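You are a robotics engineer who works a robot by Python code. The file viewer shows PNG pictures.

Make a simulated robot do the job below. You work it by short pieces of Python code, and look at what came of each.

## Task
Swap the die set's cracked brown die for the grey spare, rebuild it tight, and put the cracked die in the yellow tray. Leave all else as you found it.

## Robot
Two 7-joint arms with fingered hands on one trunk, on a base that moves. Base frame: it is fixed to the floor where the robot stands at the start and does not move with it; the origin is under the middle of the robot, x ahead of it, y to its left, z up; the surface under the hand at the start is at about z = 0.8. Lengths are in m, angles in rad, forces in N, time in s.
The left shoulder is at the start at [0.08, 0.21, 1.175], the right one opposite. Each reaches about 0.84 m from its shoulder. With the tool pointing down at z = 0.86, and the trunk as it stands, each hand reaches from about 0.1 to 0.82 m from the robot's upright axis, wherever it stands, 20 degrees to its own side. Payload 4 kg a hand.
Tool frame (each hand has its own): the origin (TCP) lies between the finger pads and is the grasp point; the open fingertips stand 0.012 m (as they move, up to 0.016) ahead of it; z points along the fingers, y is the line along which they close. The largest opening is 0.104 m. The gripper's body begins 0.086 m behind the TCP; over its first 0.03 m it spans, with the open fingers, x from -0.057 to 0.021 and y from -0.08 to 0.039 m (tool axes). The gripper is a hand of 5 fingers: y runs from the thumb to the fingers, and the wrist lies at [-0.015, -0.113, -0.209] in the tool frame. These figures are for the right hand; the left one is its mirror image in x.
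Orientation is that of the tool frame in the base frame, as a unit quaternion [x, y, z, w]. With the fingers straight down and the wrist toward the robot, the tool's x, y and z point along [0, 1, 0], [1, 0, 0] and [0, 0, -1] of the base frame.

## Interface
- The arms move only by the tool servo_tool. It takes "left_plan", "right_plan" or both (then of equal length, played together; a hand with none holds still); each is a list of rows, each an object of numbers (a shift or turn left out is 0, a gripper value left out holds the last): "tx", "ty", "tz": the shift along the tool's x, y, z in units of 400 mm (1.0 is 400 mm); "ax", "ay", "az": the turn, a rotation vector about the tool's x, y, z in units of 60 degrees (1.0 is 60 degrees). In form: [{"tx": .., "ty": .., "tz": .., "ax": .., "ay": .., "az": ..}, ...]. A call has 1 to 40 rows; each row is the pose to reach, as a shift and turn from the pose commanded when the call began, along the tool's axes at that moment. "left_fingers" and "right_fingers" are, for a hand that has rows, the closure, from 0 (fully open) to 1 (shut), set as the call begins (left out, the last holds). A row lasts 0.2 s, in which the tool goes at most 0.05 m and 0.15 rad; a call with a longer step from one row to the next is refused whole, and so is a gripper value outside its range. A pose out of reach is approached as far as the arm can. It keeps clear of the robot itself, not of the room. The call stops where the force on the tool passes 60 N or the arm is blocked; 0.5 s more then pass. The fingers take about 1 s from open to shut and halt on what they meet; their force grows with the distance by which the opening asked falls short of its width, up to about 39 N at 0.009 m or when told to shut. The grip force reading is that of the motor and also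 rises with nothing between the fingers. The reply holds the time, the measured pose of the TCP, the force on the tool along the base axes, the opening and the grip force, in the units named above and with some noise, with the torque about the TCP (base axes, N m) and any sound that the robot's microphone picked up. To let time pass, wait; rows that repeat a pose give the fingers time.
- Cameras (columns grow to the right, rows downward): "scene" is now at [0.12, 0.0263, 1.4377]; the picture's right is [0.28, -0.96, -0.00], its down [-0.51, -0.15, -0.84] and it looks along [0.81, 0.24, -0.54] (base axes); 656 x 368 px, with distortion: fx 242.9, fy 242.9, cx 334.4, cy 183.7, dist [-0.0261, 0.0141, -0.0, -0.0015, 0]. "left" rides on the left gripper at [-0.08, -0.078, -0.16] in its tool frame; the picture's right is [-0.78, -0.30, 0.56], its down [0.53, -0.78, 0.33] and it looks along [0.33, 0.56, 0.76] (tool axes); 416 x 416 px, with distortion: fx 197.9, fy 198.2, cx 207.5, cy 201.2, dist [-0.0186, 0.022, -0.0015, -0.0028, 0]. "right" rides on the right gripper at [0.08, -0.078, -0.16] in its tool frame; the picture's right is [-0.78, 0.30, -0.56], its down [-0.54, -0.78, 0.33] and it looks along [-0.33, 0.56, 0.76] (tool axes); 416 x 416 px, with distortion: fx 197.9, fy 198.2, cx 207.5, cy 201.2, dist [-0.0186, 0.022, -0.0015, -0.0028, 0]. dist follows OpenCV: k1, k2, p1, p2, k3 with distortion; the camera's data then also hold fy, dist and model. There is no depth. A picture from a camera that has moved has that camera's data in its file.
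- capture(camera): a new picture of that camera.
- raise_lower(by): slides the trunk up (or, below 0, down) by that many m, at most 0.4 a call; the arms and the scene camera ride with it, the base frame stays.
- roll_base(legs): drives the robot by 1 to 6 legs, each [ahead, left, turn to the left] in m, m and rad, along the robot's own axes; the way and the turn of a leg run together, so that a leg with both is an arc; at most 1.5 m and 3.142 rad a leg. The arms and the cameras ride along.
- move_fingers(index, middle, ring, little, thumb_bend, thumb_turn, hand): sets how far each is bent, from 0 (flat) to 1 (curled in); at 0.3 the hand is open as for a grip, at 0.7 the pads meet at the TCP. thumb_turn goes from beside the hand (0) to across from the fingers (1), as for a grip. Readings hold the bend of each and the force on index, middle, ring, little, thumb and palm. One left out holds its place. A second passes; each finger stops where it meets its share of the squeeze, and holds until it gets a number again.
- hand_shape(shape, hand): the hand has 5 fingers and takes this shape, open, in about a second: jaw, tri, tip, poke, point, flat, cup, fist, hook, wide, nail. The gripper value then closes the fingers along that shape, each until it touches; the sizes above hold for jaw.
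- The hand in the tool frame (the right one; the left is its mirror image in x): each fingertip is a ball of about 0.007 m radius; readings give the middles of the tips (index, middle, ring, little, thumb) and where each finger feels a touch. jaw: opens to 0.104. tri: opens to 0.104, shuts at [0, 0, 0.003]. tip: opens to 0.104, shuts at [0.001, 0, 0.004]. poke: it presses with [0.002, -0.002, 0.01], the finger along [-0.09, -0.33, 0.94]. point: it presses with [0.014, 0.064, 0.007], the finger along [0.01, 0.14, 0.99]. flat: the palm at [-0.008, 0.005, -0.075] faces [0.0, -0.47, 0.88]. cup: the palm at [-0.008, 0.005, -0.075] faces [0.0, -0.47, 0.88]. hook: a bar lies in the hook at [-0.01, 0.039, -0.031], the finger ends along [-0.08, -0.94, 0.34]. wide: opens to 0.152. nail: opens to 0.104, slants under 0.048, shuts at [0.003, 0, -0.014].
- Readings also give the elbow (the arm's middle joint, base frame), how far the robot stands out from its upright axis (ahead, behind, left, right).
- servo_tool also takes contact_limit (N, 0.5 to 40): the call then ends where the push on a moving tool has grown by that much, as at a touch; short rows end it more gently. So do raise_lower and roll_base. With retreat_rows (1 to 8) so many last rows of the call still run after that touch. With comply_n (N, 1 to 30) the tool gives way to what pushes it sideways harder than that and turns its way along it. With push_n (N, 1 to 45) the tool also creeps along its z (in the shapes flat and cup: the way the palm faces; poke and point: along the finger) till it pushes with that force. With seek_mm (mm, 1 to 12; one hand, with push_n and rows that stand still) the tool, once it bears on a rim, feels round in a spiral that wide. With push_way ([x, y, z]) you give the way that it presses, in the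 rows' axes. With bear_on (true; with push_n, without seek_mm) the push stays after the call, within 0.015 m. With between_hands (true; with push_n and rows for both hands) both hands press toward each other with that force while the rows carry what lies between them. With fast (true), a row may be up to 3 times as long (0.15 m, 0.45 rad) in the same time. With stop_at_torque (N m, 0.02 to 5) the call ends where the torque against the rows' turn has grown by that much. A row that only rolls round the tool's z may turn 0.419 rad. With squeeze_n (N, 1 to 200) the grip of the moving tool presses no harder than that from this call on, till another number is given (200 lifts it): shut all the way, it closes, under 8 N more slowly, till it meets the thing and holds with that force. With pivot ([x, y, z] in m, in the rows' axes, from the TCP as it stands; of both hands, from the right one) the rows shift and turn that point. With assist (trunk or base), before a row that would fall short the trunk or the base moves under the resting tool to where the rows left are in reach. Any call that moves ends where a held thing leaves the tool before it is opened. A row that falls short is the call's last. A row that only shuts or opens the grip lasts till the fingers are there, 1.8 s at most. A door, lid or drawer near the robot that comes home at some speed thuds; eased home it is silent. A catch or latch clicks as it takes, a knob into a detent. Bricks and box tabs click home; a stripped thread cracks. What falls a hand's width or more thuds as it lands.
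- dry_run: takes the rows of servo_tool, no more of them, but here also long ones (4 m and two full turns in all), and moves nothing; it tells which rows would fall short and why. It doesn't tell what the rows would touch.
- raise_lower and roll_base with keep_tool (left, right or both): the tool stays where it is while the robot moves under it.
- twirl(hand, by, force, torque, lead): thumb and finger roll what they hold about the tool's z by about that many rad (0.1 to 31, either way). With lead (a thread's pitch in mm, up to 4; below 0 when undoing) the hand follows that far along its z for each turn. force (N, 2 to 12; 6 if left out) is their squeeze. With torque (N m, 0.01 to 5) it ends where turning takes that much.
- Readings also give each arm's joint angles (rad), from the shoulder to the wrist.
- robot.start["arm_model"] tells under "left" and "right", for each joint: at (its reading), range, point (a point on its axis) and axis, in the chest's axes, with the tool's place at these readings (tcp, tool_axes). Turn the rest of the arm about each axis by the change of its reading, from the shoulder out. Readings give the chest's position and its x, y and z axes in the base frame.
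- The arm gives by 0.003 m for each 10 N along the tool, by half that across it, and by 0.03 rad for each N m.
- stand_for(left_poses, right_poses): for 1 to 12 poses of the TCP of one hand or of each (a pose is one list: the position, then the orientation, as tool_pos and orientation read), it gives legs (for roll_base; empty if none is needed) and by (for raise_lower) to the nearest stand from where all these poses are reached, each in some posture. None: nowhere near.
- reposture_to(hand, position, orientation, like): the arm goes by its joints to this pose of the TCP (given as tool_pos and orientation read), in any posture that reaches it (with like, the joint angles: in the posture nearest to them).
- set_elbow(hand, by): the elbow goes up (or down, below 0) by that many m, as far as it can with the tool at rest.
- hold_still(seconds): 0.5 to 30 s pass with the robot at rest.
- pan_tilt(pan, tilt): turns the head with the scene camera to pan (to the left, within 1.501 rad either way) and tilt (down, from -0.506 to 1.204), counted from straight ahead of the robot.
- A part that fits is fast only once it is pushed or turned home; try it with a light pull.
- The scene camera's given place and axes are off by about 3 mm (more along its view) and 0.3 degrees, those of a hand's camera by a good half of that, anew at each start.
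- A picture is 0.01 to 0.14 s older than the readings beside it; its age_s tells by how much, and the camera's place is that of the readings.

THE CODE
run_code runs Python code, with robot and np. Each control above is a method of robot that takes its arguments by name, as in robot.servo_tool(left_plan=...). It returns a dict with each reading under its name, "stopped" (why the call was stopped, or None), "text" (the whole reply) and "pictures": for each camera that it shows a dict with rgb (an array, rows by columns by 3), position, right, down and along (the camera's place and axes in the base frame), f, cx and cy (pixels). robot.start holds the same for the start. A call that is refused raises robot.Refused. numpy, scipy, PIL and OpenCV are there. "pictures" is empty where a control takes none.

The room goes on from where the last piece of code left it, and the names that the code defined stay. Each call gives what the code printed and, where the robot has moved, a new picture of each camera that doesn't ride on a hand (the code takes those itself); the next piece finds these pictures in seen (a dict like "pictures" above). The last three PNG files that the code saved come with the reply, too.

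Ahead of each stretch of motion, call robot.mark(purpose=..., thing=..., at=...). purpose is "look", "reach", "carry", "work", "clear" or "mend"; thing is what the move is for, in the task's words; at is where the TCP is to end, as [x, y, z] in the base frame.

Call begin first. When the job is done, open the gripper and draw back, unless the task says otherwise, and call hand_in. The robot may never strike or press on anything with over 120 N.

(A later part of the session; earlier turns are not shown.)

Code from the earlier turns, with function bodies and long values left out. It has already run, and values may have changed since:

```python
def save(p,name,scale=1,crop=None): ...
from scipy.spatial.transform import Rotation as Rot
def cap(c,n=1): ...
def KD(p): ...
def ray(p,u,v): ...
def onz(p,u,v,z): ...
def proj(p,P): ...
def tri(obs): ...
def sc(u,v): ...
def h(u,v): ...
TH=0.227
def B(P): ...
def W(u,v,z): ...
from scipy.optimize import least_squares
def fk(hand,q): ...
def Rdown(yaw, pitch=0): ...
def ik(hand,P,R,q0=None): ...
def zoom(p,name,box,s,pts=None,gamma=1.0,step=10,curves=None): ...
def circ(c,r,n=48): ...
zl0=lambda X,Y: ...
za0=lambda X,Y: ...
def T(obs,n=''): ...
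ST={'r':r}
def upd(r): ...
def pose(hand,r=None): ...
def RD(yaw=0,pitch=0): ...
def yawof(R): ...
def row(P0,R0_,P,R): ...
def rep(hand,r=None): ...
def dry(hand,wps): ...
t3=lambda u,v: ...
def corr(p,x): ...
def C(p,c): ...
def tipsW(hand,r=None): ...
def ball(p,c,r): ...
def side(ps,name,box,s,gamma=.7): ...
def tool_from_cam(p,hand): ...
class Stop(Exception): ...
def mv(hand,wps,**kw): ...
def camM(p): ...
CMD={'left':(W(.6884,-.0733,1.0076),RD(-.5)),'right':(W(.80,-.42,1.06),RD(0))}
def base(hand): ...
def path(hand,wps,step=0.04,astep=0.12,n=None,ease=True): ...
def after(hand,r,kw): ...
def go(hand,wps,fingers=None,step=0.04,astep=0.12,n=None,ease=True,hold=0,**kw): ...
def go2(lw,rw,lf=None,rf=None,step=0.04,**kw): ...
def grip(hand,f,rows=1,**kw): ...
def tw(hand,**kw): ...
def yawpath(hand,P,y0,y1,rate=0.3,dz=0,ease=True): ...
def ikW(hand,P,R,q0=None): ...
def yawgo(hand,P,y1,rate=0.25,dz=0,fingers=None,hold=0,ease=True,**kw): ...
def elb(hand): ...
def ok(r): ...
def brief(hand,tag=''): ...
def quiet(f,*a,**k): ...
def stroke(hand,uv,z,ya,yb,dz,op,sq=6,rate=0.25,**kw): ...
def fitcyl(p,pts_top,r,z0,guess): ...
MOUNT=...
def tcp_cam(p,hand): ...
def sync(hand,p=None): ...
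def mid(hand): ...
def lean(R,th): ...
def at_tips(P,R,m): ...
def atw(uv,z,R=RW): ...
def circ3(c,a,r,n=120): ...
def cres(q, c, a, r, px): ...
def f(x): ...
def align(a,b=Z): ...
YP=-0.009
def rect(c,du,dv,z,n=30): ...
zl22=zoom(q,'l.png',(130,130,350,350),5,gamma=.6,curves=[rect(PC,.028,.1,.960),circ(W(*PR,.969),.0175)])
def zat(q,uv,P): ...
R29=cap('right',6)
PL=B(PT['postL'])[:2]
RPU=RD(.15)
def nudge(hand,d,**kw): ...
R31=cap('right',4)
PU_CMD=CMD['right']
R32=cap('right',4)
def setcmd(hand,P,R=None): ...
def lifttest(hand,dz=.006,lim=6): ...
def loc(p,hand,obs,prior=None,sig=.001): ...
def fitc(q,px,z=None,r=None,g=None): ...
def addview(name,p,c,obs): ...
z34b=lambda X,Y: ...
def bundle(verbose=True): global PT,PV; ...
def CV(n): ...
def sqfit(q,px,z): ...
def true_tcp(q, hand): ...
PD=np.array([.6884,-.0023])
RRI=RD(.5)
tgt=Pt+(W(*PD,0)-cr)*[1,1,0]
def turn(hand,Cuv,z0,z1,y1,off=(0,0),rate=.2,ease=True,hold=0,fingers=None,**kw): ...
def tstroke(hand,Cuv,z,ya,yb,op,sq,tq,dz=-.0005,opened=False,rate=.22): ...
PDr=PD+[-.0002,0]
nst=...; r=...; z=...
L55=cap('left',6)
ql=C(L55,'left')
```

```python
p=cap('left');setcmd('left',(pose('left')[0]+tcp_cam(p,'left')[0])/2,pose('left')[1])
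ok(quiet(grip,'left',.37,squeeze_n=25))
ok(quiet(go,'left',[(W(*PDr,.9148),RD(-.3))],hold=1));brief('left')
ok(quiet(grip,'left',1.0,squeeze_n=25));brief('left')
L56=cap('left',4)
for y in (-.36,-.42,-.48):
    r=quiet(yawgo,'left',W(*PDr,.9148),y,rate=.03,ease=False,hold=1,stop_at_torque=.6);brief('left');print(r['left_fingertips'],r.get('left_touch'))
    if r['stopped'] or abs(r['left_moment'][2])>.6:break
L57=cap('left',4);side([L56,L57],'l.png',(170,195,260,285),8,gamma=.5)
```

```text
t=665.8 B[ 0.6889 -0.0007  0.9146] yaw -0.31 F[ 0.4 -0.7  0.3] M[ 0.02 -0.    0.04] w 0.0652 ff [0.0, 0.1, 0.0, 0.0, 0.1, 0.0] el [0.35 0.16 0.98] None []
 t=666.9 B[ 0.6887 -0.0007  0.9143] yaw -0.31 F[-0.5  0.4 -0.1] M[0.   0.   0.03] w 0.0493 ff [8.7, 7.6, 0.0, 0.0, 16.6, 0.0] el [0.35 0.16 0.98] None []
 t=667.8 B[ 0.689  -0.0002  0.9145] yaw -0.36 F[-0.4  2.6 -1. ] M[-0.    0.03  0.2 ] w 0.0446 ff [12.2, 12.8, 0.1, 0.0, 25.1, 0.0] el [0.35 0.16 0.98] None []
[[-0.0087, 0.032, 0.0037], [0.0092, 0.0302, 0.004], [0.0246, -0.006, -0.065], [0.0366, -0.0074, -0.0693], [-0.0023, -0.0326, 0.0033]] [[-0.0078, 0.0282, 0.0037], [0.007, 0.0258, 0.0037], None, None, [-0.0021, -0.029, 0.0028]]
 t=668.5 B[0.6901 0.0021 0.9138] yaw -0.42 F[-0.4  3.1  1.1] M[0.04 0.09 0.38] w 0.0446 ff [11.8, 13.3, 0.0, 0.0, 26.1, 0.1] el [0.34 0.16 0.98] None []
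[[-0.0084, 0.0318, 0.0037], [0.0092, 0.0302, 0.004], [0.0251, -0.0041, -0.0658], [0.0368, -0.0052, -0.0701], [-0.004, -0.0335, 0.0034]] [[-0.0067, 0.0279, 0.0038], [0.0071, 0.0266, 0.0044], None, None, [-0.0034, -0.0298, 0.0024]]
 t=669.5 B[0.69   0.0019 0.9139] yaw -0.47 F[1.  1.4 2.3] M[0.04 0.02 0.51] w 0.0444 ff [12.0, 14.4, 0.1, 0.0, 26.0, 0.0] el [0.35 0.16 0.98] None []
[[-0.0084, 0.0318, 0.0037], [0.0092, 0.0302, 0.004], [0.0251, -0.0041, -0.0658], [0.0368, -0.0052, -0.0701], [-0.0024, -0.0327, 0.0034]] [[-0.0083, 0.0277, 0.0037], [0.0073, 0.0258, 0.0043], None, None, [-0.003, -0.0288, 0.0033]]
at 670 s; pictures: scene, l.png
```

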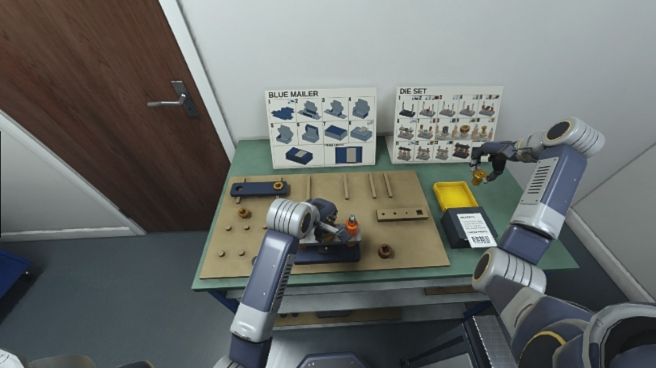

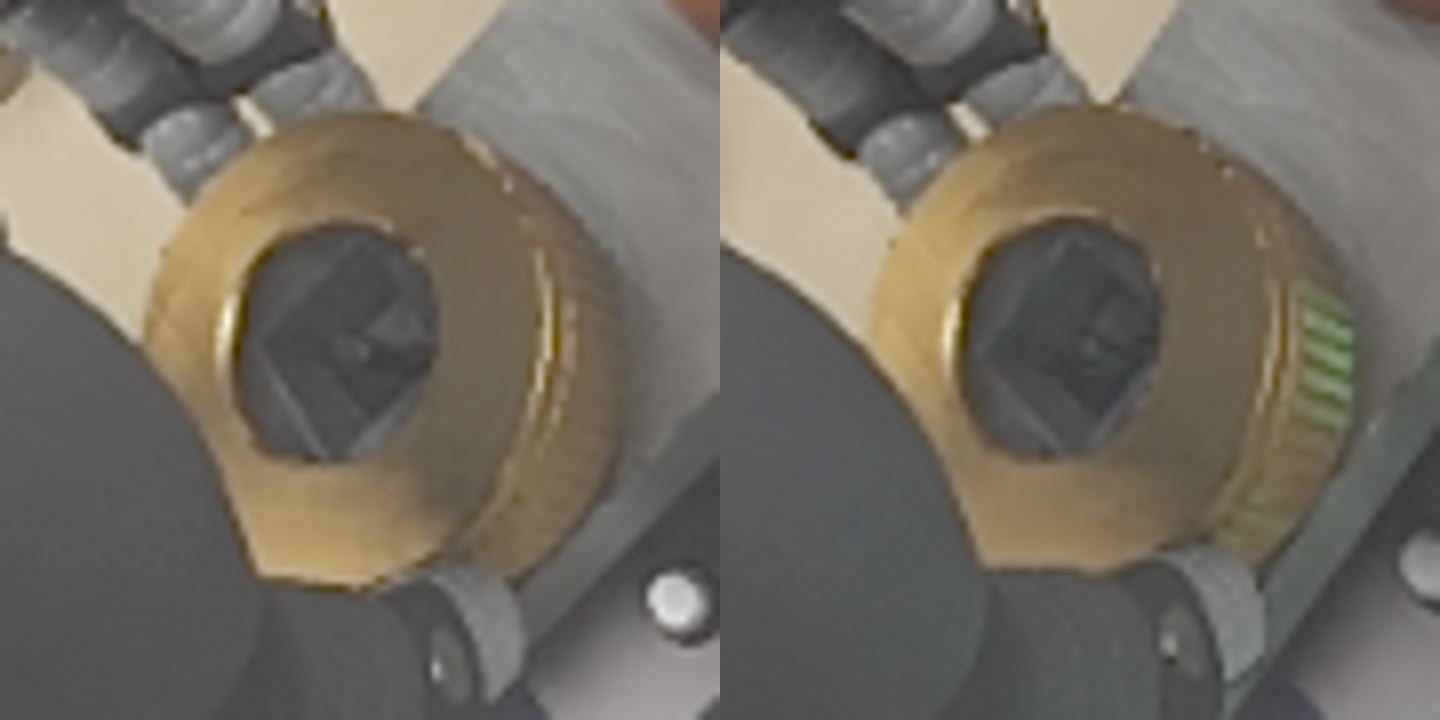

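```python
print([l for l in ST['r']['text'].split('\n') if not l.startswith(('left_','right_'))])
robot.mark(purpose='clear',thing='die ring',at=W(.76,.22,.95).tolist())
ok(quiet(grip,'left',.36,squeeze_n=25));brief('left')
quiet(mv,'left',[(W(*PDr,.965),RD(-.48))],step=.025,ease=False)
L58=cap('left',6);ql=C(L58,'left');zl58=zoom(ql,'a.png',(190,200,290,300),9,gamma=.5,curves=[circ(W(*PD,.921),.0285)],pts=[PT['pin']])
R33=cap('right',8);zoom(C(R33,'right'),'b.png',(150,190,250,290),9,gamma=.6)
# a waiting pose whose camera sees the die from the left
for P,Rr in [(W(.78,.19,.945),RD(-1.15)),(W(.79,.17,.95),RD(-1.25))]:
    q=dict(L58);t_,M=MOUNT['left'];q['position']=P+Rr@t_;q['right'],q['down'],q['along']=(Rr@M).T
    print(B(q['position']),proj(q,[W(*PD,.917),W(*PD,.98),W(*PL,.985),W(*PL,.944)]))
print(B(CMD['right'][0]),B(pose('right')[0]),B(tcp_cam(R33,'right')[0]),ST['r']['right_fingertips'])
```

```text
['time_s: 669.5', "left joints allow a turn about the tool's z of: [3.316, -3.142]", 'trunk travel left (down, up): [-0.65, 0.19]', 'robot x, y, heading: [0.2233, 0.0541, 0.221]', 'stands out: [0.629, 0.27, 0.3, 0.541]', 'chest position: [0.223, 0.0542, 1.2734]', 'chest axes: [[0.9758, 0.2185, -0.0027], [-0.2185, 0.9758, 0.001], [0.0028, -0.0004, 1.0]]', 'head pan, tilt: [-0.051, 0.852]']
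 t=671.0 B[ 0.6877 -0.0014  0.9139] yaw -0.49 F[-0.1 -0.2 -0.8] M[-0.02  0.    0.01] w 0.0686 ff [0.1, 0.1, 0.0, 0.0, 0.0, 0.0] el [0.35 0.16 0.98] None []
[0.6748 0.2285 1.105 ] [[294.1113  76.5931]
 [279.7604  21.5995]
 [284.5489  70.3187]
 [295.5578 106.2789]]
[0.6892 0.2188 1.11  ] [[289.3363  89.3453]
 [273.9149  39.2118]
 [286.769   84.8622]
 [297.418  118.3162]]
[ 0.79 -0.46  1.01] [ 0.7888 -0.4558  1.0098] [ 0.7892 -0.4573  1.0101] [[0.0092, 0.0222, 0.0041], [-0.0093, 0.0242, 0.0034], [-0.0247, -0.004, -0.0664], [-0.0376, -0.0053, -0.0713], [-0.0001, -0.0248, 0.0024]]
at 672 s; pictures: scene, a.png, b.png
```

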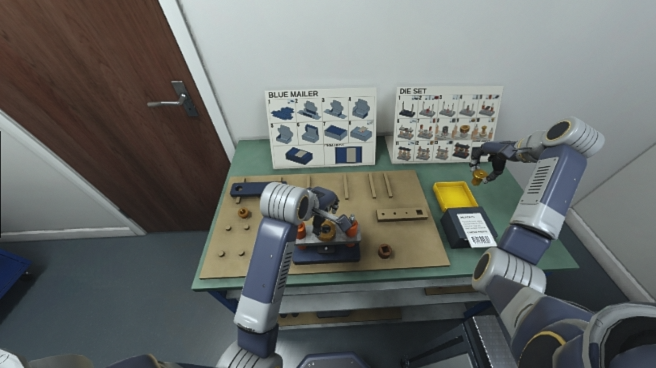

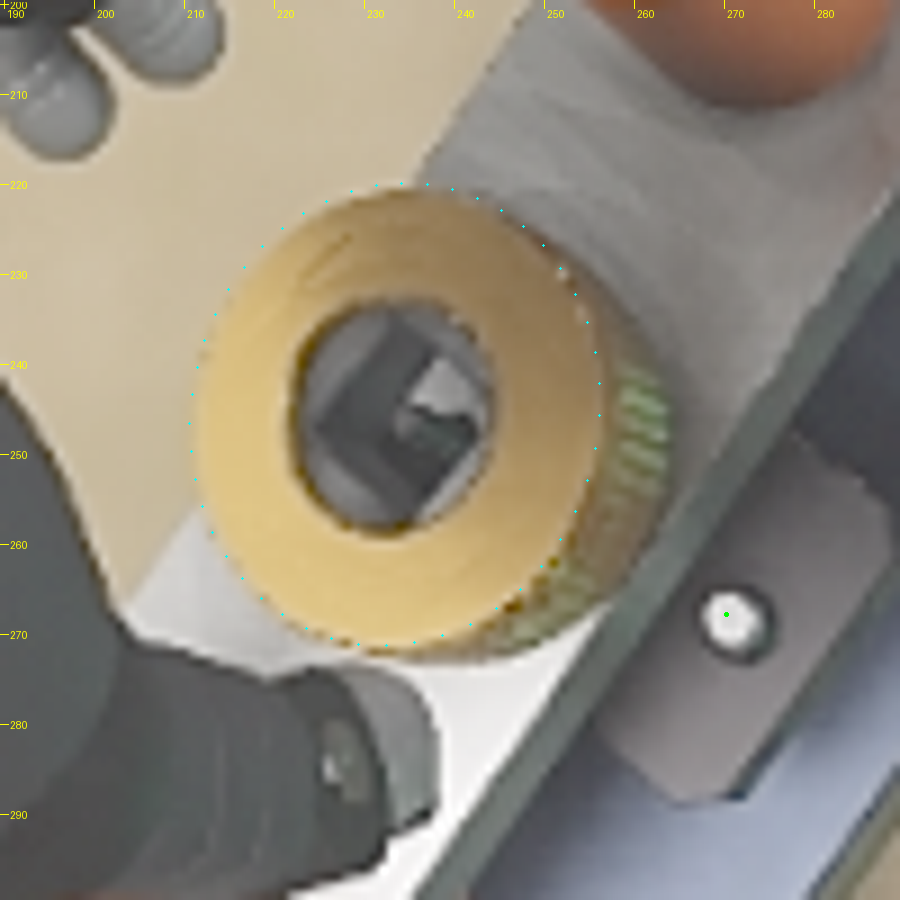

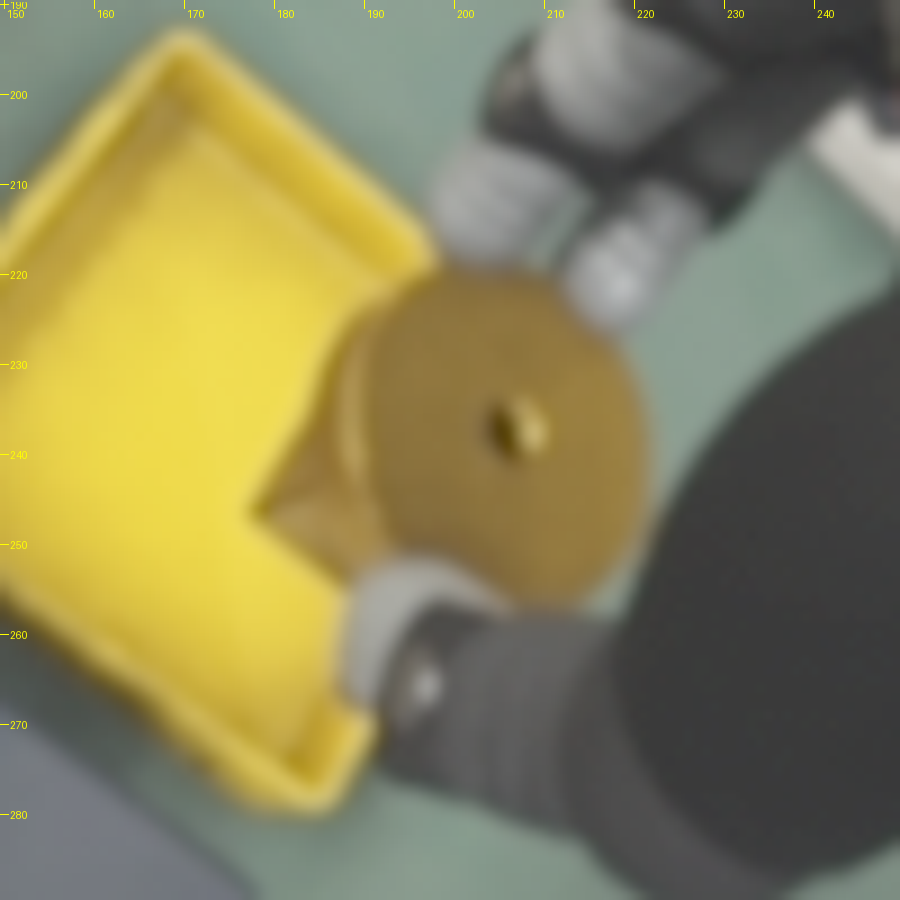

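```python
robot.mark(purpose='carry',thing='punch into the die',at=(PU_CMD[0]).tolist())
setcmd('right',W(.789,-.4567,1.010))
PUT=W(.6893,-.0006,.9723)
lw=[(W(.70,.02,1.03),RD(-.4)),(W(.80,.16,1.02),RD(-.2)),(W(.91,.228,.93),RD(YP)),(W(.9245,.231,.88),RD(YP))]
rw=[(W(.77,-.40,1.03),RPU),(W(.72,-.22,1.06),RPU),(W(.692,-.03,1.055),RPU),(PUT+[0,0,.03],RPU)]
n=max(len(path('left',lw)),len(path('right',rw)))
t=robot.dry_run(left_plan=path('left',lw,n=n),right_plan=path('right',rw,n=n))['text'];print(t);assert t.startswith('every')
r=ok(quiet(go2,lw,rw,lf=0.26));brief('left');brief('right')
ok(quiet(go,'right',[(PUT,RPU)],step=.012,hold=2));brief('right')
R34=cap('right',10);print(B(tcp_cam(R34,'right')[0]),B(tcp_cam(R32,'right')[0]))
side([R32,R34],'r.png',(130,200,230,290),7,gamma=.55)
```

```text
every row is in reach
left fingertips at the last pose, as now bent (base frame): [[0.893, 0.433, 0.876], [0.889, 0.45, 0.876], [0.84, 0.456, 0.936], [0.837, 0.467, 0.942], [0.811, 0.424, 0.877]]
right fingertips at the last pose, as now bent (base frame): [[0.687, 0.17, 1.0], [0.696, 0.154, 1.0], [0.676, 0.129, 1.07], [0.678, 0.117, 1.075], [0.647, 0.144, 1.002]]
 t=676.5 B[0.9286 0.2288 0.881 ] yaw -0.02 F[-0.3  0.1  0.1] M[-0.04 -0.02  0.03] w 0.0786 ff [0.1, 0.0, 0.1, 0.1, 0.0, 0.1] el [0.52 0.17 1.07] None []
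 t=676.5 B[ 0.6865 -0.001   1.0036] yaw 0.15 F[-0.   0.4 -1.9] M[ 0.02  0.01 -0.02] w 0.0305 ff [3.0, 5.7, 0.1, 0.0, 8.1, 0.0] el [ 0.43 -0.19  1.  ] None []
 t=677.8 B[0.6877 0.0004 0.9718] yaw 0.15 F[-0.5  1.3 -1.7] M[0.01 0.03 0.01] w 0.0305 ff [2.9, 5.5, 0.0, 0.0, 7.8, 0.1] el [ 0.41 -0.2   0.99] None []
[ 0.6888 -0.0016  0.9729] [ 0.6902 -0.0009  0.9705]
at 678 s; pictures: scene, r.png
```

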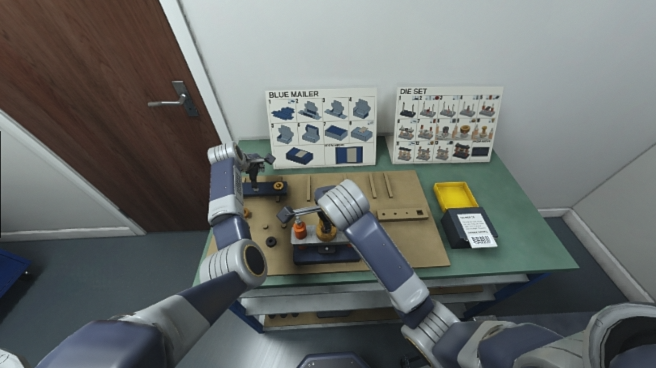

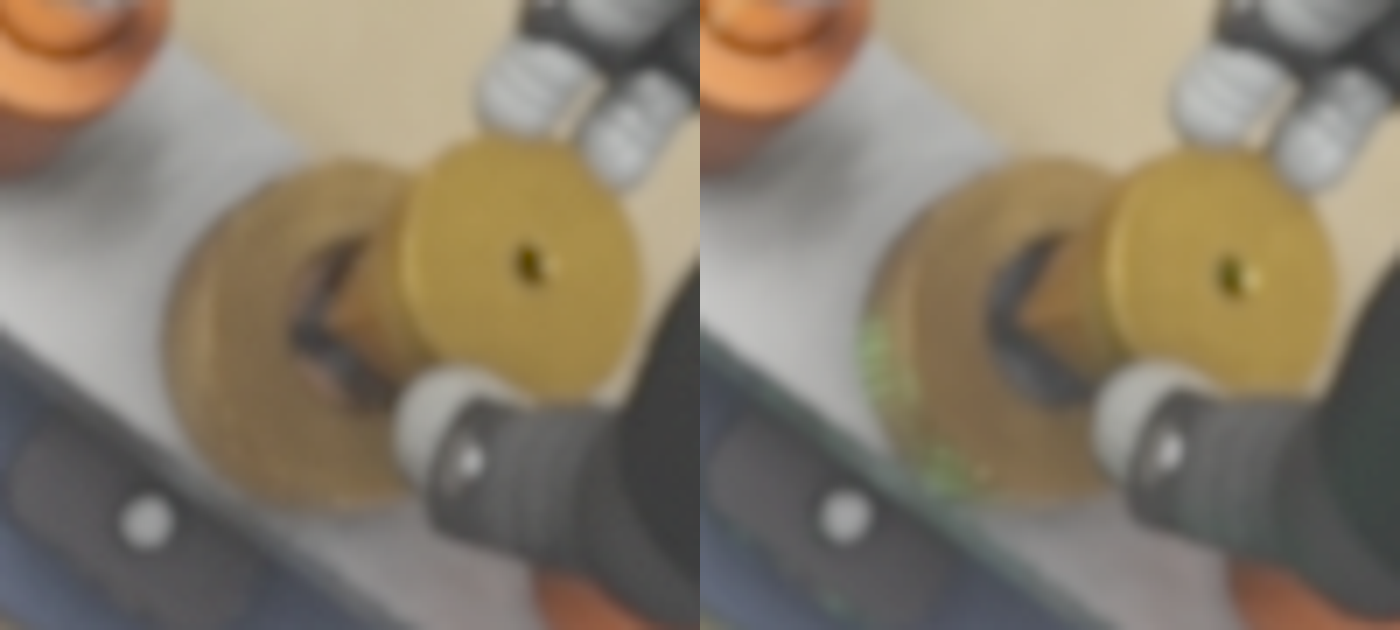

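```python
print(ST['r']['right_fingertips'],ST['r'].get('right_touch'))
zrA=zoom(C(R32,'right'),'a.png',(165,210,230,270),16,gamma=.7,step=5)
zrB=zoom(C(R34,'right'),'r.png',(165,210,230,270),16,gamma=.7,step=5)
S11=cap('scene',8);zoom(C(S11,'scene'),'b.png',(300,200,360,250),16,gamma=.7);
```

```text
[[0.0079, 0.0211, 0.0035], [-0.008, 0.0247, 0.0042], [-0.0247, -0.004, -0.0664], [-0.0376, -0.0053, -0.0713], [0.0013, -0.0249, 0.0033]] [[0.0067, 0.0172, 0.0049], [-0.008, 0.0186, 0.0038], None, None, [-0.0002, -0.0187, 0.0052]]
at 678 s; pictures: a.png, r.png, b.png
```

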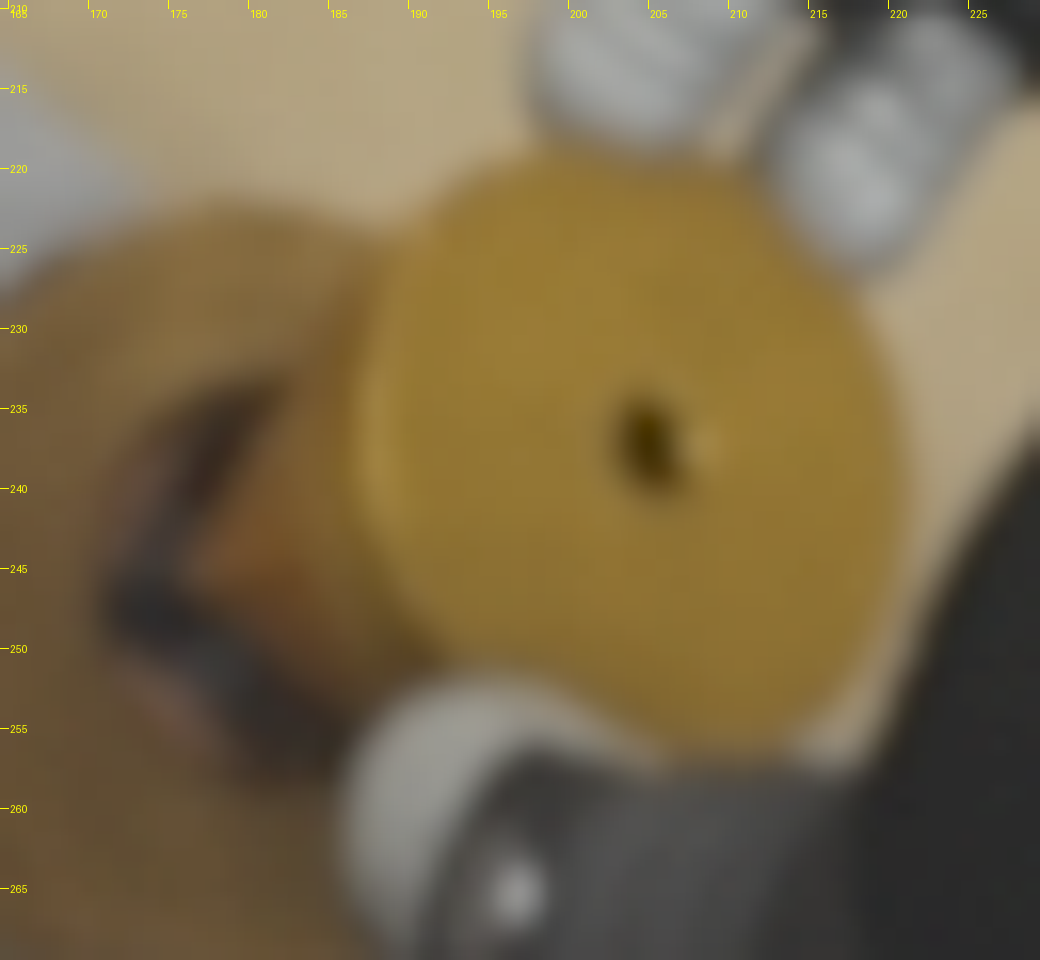

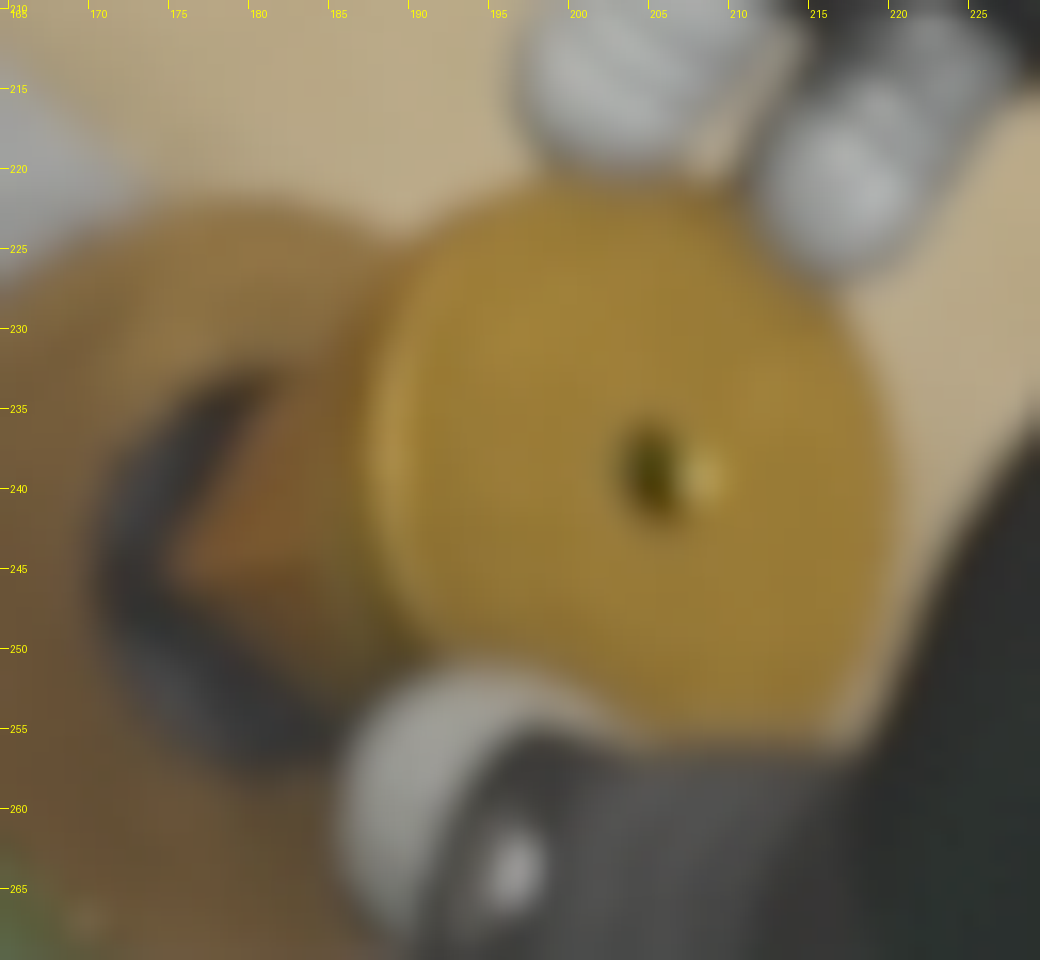

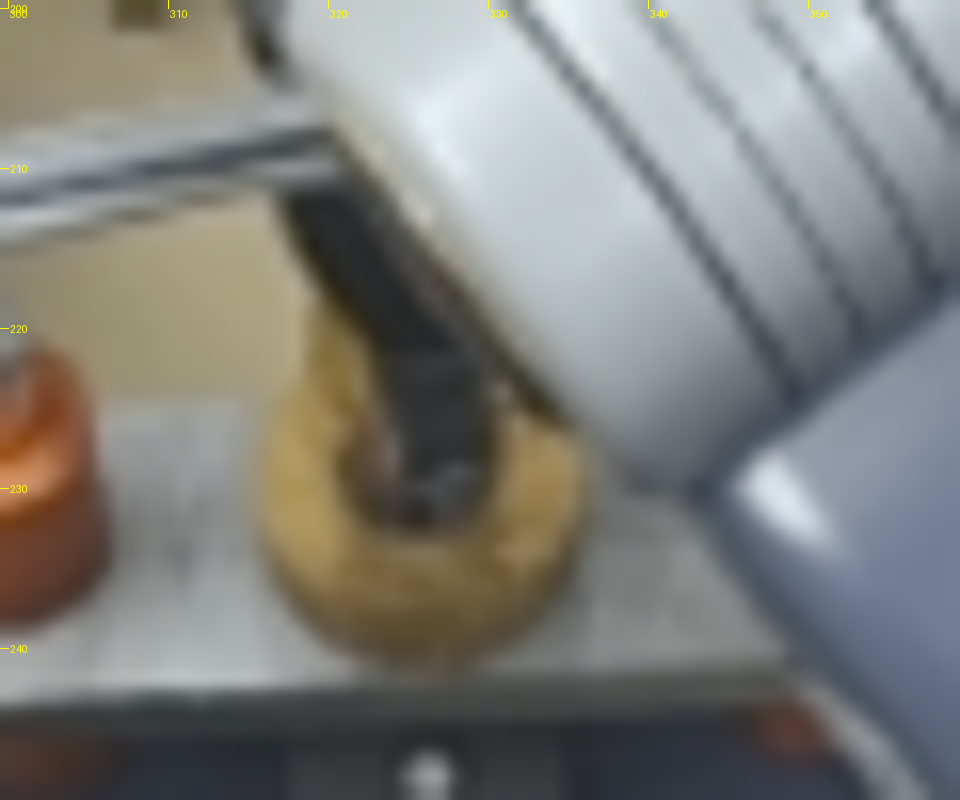

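```python
P,R=base('right');foot=np.array([0,0,.046]);F=P+R@(foot+[-.0005,.00025,0])
R2_=lean(R,.05);P2=F-R2_@foot
r=go('right',[(P2-[0,0,.002],R2_),(P2-[0,0,.031],R2_)],step=.002,astep=.03,ease=False,contact_limit=4)
R35=cap('right',8);print(B(tcp_cam(R35,'right')[0]),r['right_fingertips'])
side([R31,R35],'r.png',(140,195,240,285),7,gamma=.55)
```

```text
t=682.0 right B[0.688  0.0019 0.9472] yaw 0.150 zax [ 0.005 -0.047 -0.999] F[-0.2  1.   1.2] M[-0.01  0.01 -0.02] w 0.0327 g 10.1 ff [3.6, 5.6, 0.0, 0.1, 8.2, 0.0] stop=stopped in row 17 (right hand): the force on the tool changed by as much as was asked; the commanded pose now lies on the row's line, as far along as the tool got
   > right joints allow a turn about the tool's z of: [2.793, -3.665]
   > stopped in row 17 (right hand): the force on the tool changed by as much as was asked; the commanded pose now lies on the row's line, as far along as the tool got
[0.6885 0.0004 0.9453] [[0.0079, 0.0211, 0.0035], [-0.008, 0.0247, 0.0042], [-0.0247, -0.004, -0.0664], [-0.0376, -0.0053, -0.0713], [0.0014, -0.0244, 0.0031]]
at 682 s; pictures: scene, r.png
```

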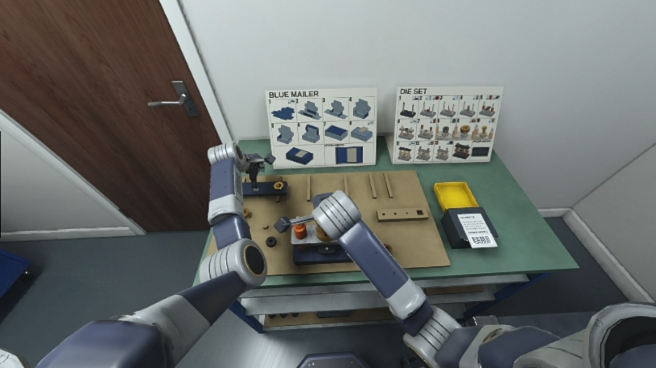

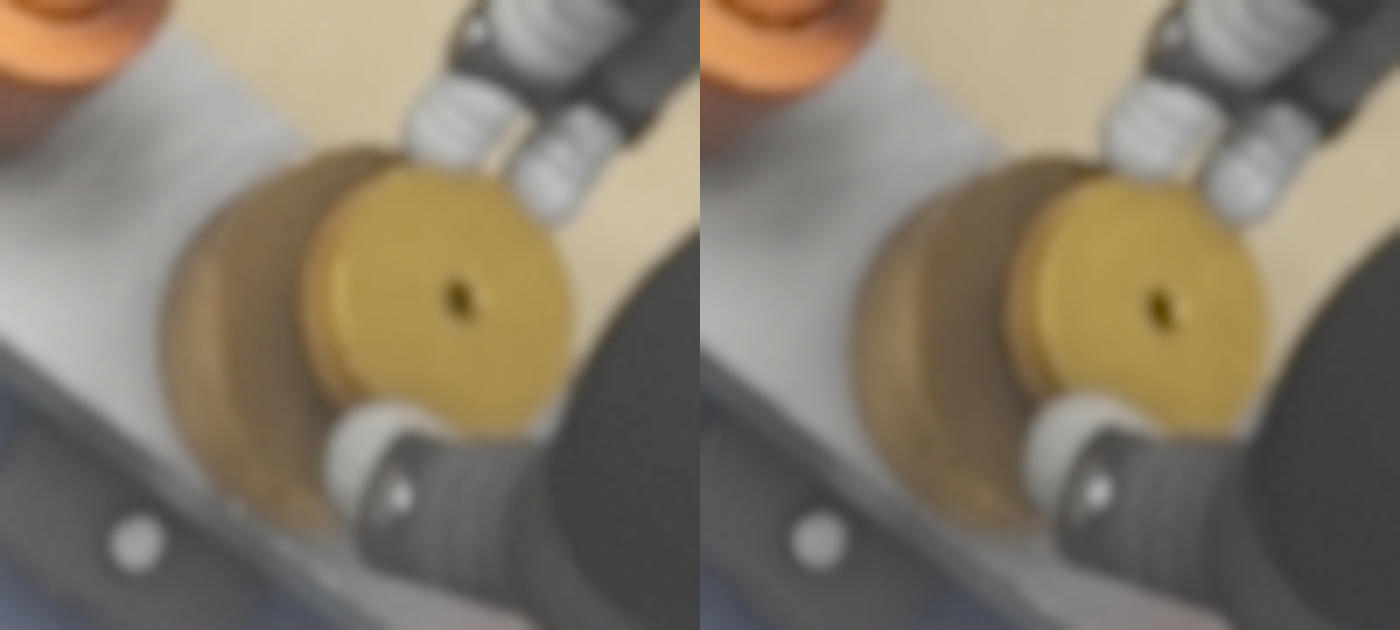

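```python
robot.mark(purpose='clear',thing='punch',at=W(.74,-.42,1.0).tolist())
p=cap('right');setcmd('right',(pose('right')[0]+tcp_cam(p,'right')[0])/2,R2_)
ok(quiet(grip,'right',.44,squeeze_n=10));brief('right')
ok(quiet(go,'right',[(W(.688,0,.975),R2_),(W(.6878,-.003,1.007),RPU)],step=.02,hold=1));brief('right')
R36=cap('right',10)
side([R29,R36],'r.png',(125,205,215,295),8,gamma=.55)
qr=C(R36,'right');pc=PT['punch']
zr36=zoom(qr,'a.png',(130,190,240,300),9,gamma=.6,curves=[circ(pc,.02)],pts=[PT['pin'],PT['postL'],pc])
```

```text
t=683.6 B[0.6884 0.0005 0.9472] yaw 0.15 F[ 0.1 -0.3  0.2] M[-0.04  0.01  0.03] w 0.0579 ff [0.0, 0.1, 0.1, 0.0, 0.1, 0.0] el [ 0.39 -0.2   0.99] None []
 t=685.5 B[ 0.6877 -0.0035  1.0053] yaw 0.15 F[0.  0.9 0.1] M[ 0.01 -0.01 -0.01] w 0.0579 ff [0.0, 0.0, 0.0, 0.0, 0.0, 0.0] el [ 0.43 -0.19  1.  ] None []
at 686 s; pictures: scene, r.png, a.png
```

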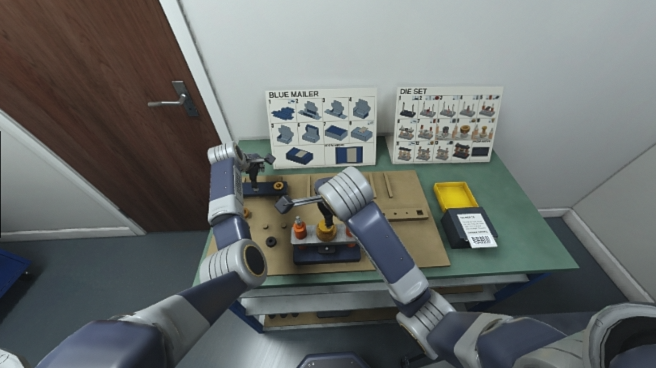

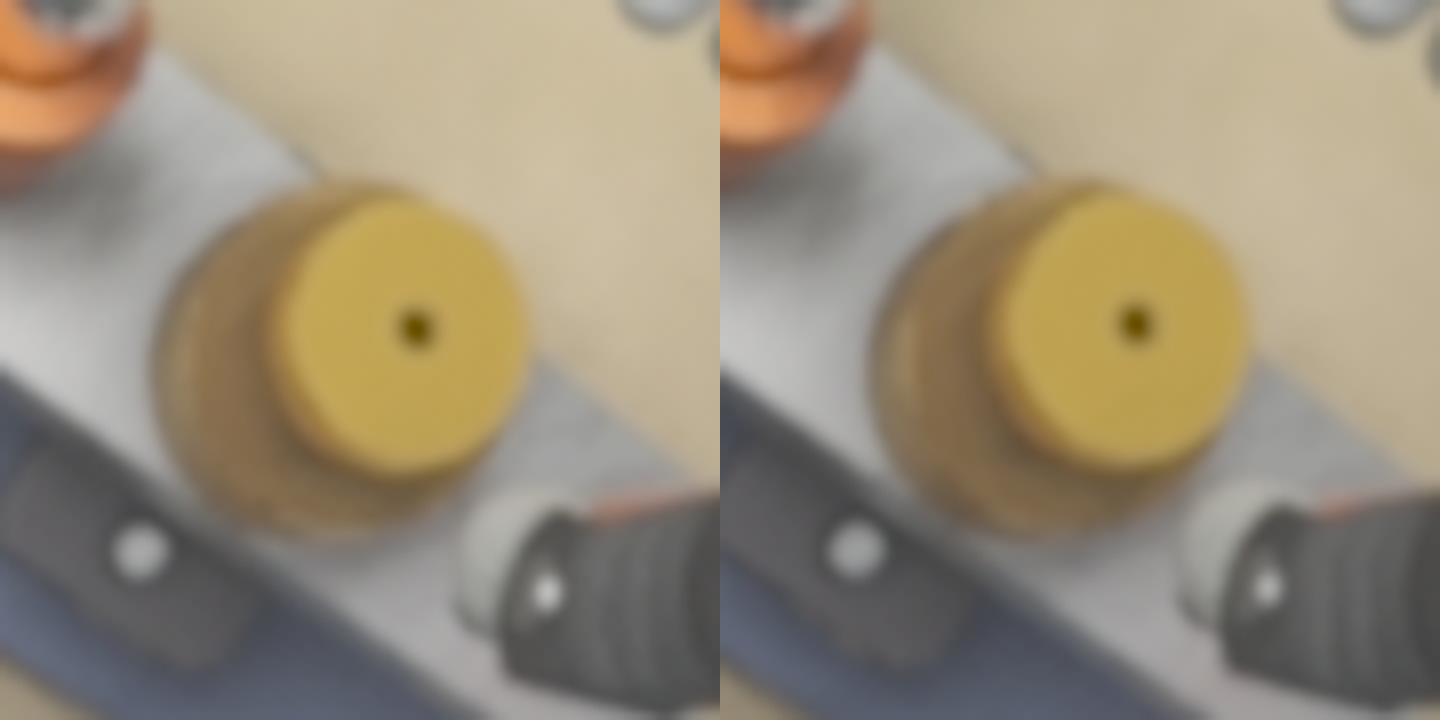

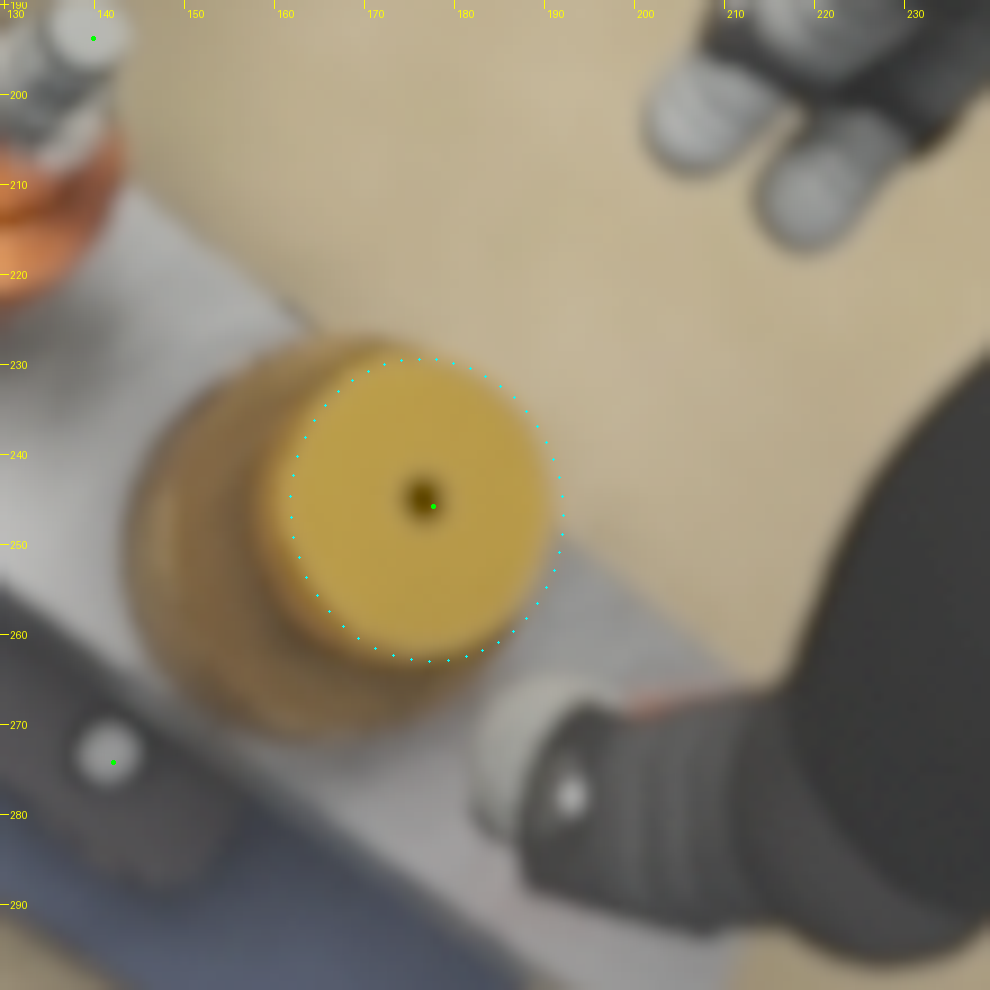

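```python
ok(quiet(go,'right',[(W(.70,-.12,1.045),RPU),(W(.76,-.45,1.02),RPU)]));brief('right')
L59=cap('left',8);ql=C(L59,'left');print(B(tcp_cam(L59,'left')[0]),B(pose('left')[0]),B(CMD['left'][0]))
zl59=zoom(ql,'l.png',(150,150,350,350),5,gamma=.5)
S12=cap('scene',8);zoom(C(S12,'scene'),'b.png',(280,195,380,275),11,gamma=.7);
```

```text
t=689.7 B[ 0.7606 -0.4483  1.0162] yaw 0.15 F[ 0.5 -0.2  0.1] M[ 0.02  0.03 -0.01] w 0.0579 ff [0.1, 0.1, 0.0, 0.0, 0.0, 0.0] el [ 0.47 -0.32  1.05] None []
[0.9288 0.2266 0.8819] [0.9292 0.228  0.8816] [0.9245 0.231  0.88  ]
at 690 s; pictures: scene, l.png, b.png
```

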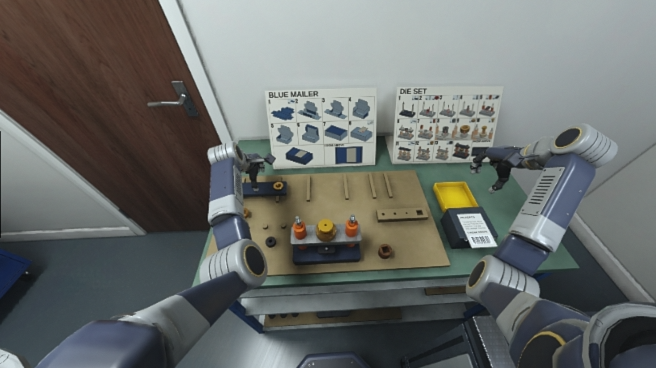

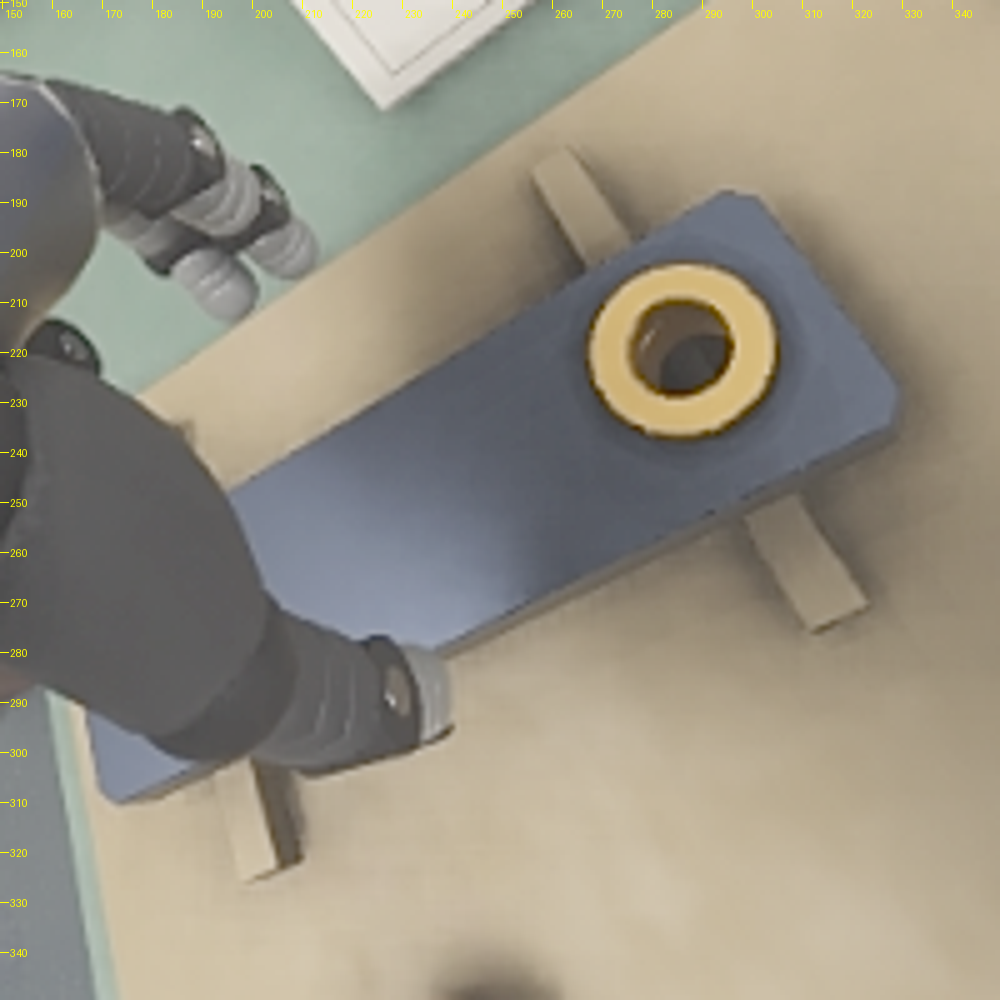

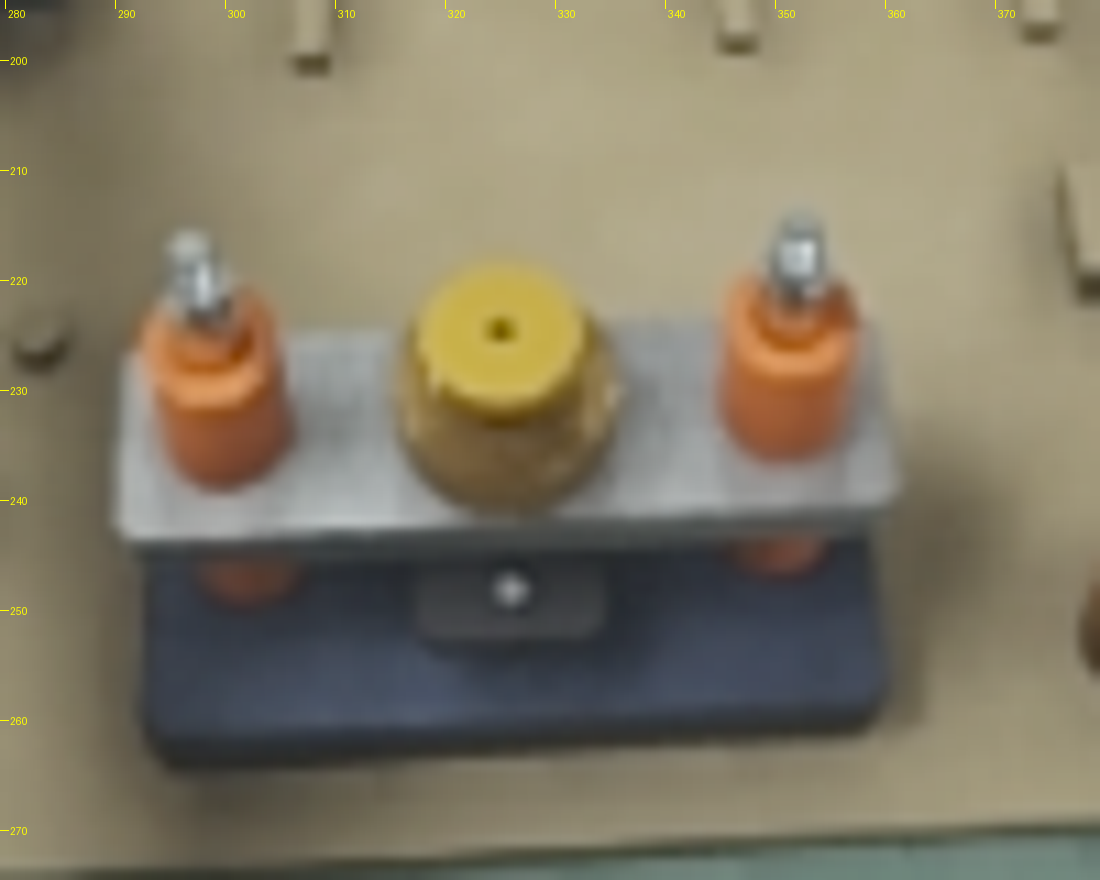

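```python
# plate model: origin at plate centre on its top face; a across, b along (left +)
hw,hl,chf=.028,.1,.005
def plate_pts(x):
    c=W(*x[:3]);R=Rot.from_rotvec([0,0,TH+x[3]]).as_matrix()@Rot.from_rotvec([x[4],x[5],0]).as_matrix()
    loc_={'BR2':(hw,-hl+chf,0),'BR1':(hw-chf,-hl,0),'FR1':(-hw+chf,-hl,0),'FR2':(-hw,-hl+chf,0),'FL2':(-hw,hl-chf,0),'FL1':(-hw+chf,hl,0),'bush':(0,-.072,.009),'holeL':(0,.072,0),'bushbot':(0,-.072,-.015),'holeLbot':(0,.072,-.015)}
    return {k:c+R@np.array(v) for k,v in loc_.items()},c,R
def fitplate(q,obs,x0,sig):
    x0=np.array(x0,float)
    def f(x):
        pp=plate_pts(x)[0];return np.r_[np.concatenate([(proj(q,pp[k])[0]-uv)/.4 for k,uv in obs.items()]),(x-x0)/sig]
    s=least_squares(f,x0,x_scale=[1e-3]*3+[1e-2]*3);print('plate',s.x,'res',(s.fun[:-6]*.4).round(1));return s.x
fitplate(CV('L22'),dict(BR2=zl22(801,260),BR1=zl22(836,267),FR1=zl22(973,452),FR2=zl22(966,488),FL2=zl22(193,878),FL1=zl22(175,862),bush=zl22(757,418)),[.6886,-.002,.96,-.01,0,0],[.01,.01,.01,.1,.001,.001])
xp=fitplate(ql,dict(BR2=zl59(723,190),BR1=zl59(757,196),FR1=zl59(900,382),FR2=zl59(892,420),FL2=zl59(119,803),FL1=zl59(101,790),bush=zl59(683,348)),[.925,.233,.842,-.01,0,0],[.01,.01,.01,.1,.001,.001])
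```

```text
plate [ 0.6885 -0.0022  0.9593 -0.0152  0.0002  0.0001] res [-0.2  0.2 -0.1 -0.5  0.4  0.2 -0.2  0.6  0.2 -0.1  0.1  0.2 -0.3 -0.7]
plate [ 0.9227  0.2332  0.8396 -0.0199  0.0003  0.0001] res [-0.2 -0.1  0.1 -0.4  0.2  0.5 -0.1  0.5  0.3  0.2  0.1 -0.1 -0.5 -0.6]
at 690 s; pictures: none, as the robot has not moved
```

```python
robot.mark(purpose='reach',thing='top plate',at=W(.9237,.2292,.835).tolist())
setcmd('left',tcp_cam(L59,'left')[0],RD(-.02))
ok(quiet(go,'left',[(W(.9237,.2292,.8355),RD(-.02))],step=.015,hold=1));brief('left')
ok(quiet(grip,'left',1.0,rows=2,squeeze_n=32));brief('left');print(ST['r']['left_fingertips'])
L60=cap('left',4);zl60=zoom(C(L60,'left'),'a.png',(130,130,350,350),5,gamma=.5)
robot.mark(purpose='carry',thing='top plate onto the posts',at=W(.689,-.006,.955).tolist())
wp=[(W(.9237,.2292,.86),RD(-.02)),(W(.88,.20,.97),RD(-.02)),(W(.74,.03,1.025),RD(-.012)),(W(.6895,-.006,1.012),RD(-.012))]
t=robot.dry_run(left_plan=path('left',wp,step=.03))['text'];print(t);assert t.startswith('every')
mv('left',wp,step=.03,hold=2);print(ST['r']['left_fingertips'],ST['r'].get('left_mean force'))
L61=cap('left',6);ql=C(L61,'left');zl61=zoom(ql,'l.png',(130,130,350,350),5,gamma=.5,pts=[PT[k] for k in PT]);print(B(tcp_cam(L61,'left')[0]))
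S13=cap('scene',6);zs13=zoom(C(S13,'scene'),'b.png',(270,175,380,275),10,gamma=.7);
```

```text
t=691.7 B[0.9225 0.2328 0.835 ] yaw -0.02 F[ 0.8 -0.3  0.1] M[0.01 0.02 0.03] w 0.0786 ff [0.0, 0.0, 0.0, 0.0, 0.0, 0.0] el [0.52 0.18 1.06] None []
 t=693.6 B[0.9222 0.2329 0.8345] yaw -0.02 F[-0.8  0.2  0.3] M[ 0.01 -0.05 -0.02] w 0.046 ff [15.5, 15.4, 0.1, 0.1, 30.8, 0.1] el [0.52 0.18 1.06] None []
[[-0.0082, 0.0315, 0.0043], [0.0094, 0.0302, 0.0028], [0.0249, -0.0065, -0.0597], [0.0359, -0.0078, -0.0653], [0.0003, -0.0338, 0.0027]]
every row is in reach
left fingertips at the last pose, as now bent (base frame): [[0.704, 0.15, 1.006], [0.701, 0.167, 1.007], [0.66, 0.174, 1.069], [0.657, 0.185, 1.075], [0.64, 0.144, 1.007]]
t=698.0 left B[ 0.6901 -0.0057  1.0108] yaw -0.009 zax [ 0.001  0.006 -1.   ] F[  0.2   0.3 -13.9] M[ 0.02 -0.01 -0.02] w 0.0416 g 31.8 ff [15.2, 15.4, 0.1, 0.2, 30.7, 0.0] stop=None
   > left joints allow a turn about the tool's z of: [3.84, -2.793]
[[-0.0093, 0.0312, 0.004], [0.0092, 0.0313, 0.0045], [0.0253, -0.0044, -0.0654], [0.037, -0.0055, -0.0691], [0.0007, -0.0339, 0.0022]] [-0.07, -0.15, -13.19]
[ 0.6872 -0.0051  1.0118]
at 698 s; pictures: scene, a.png, l.png, b.png
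```

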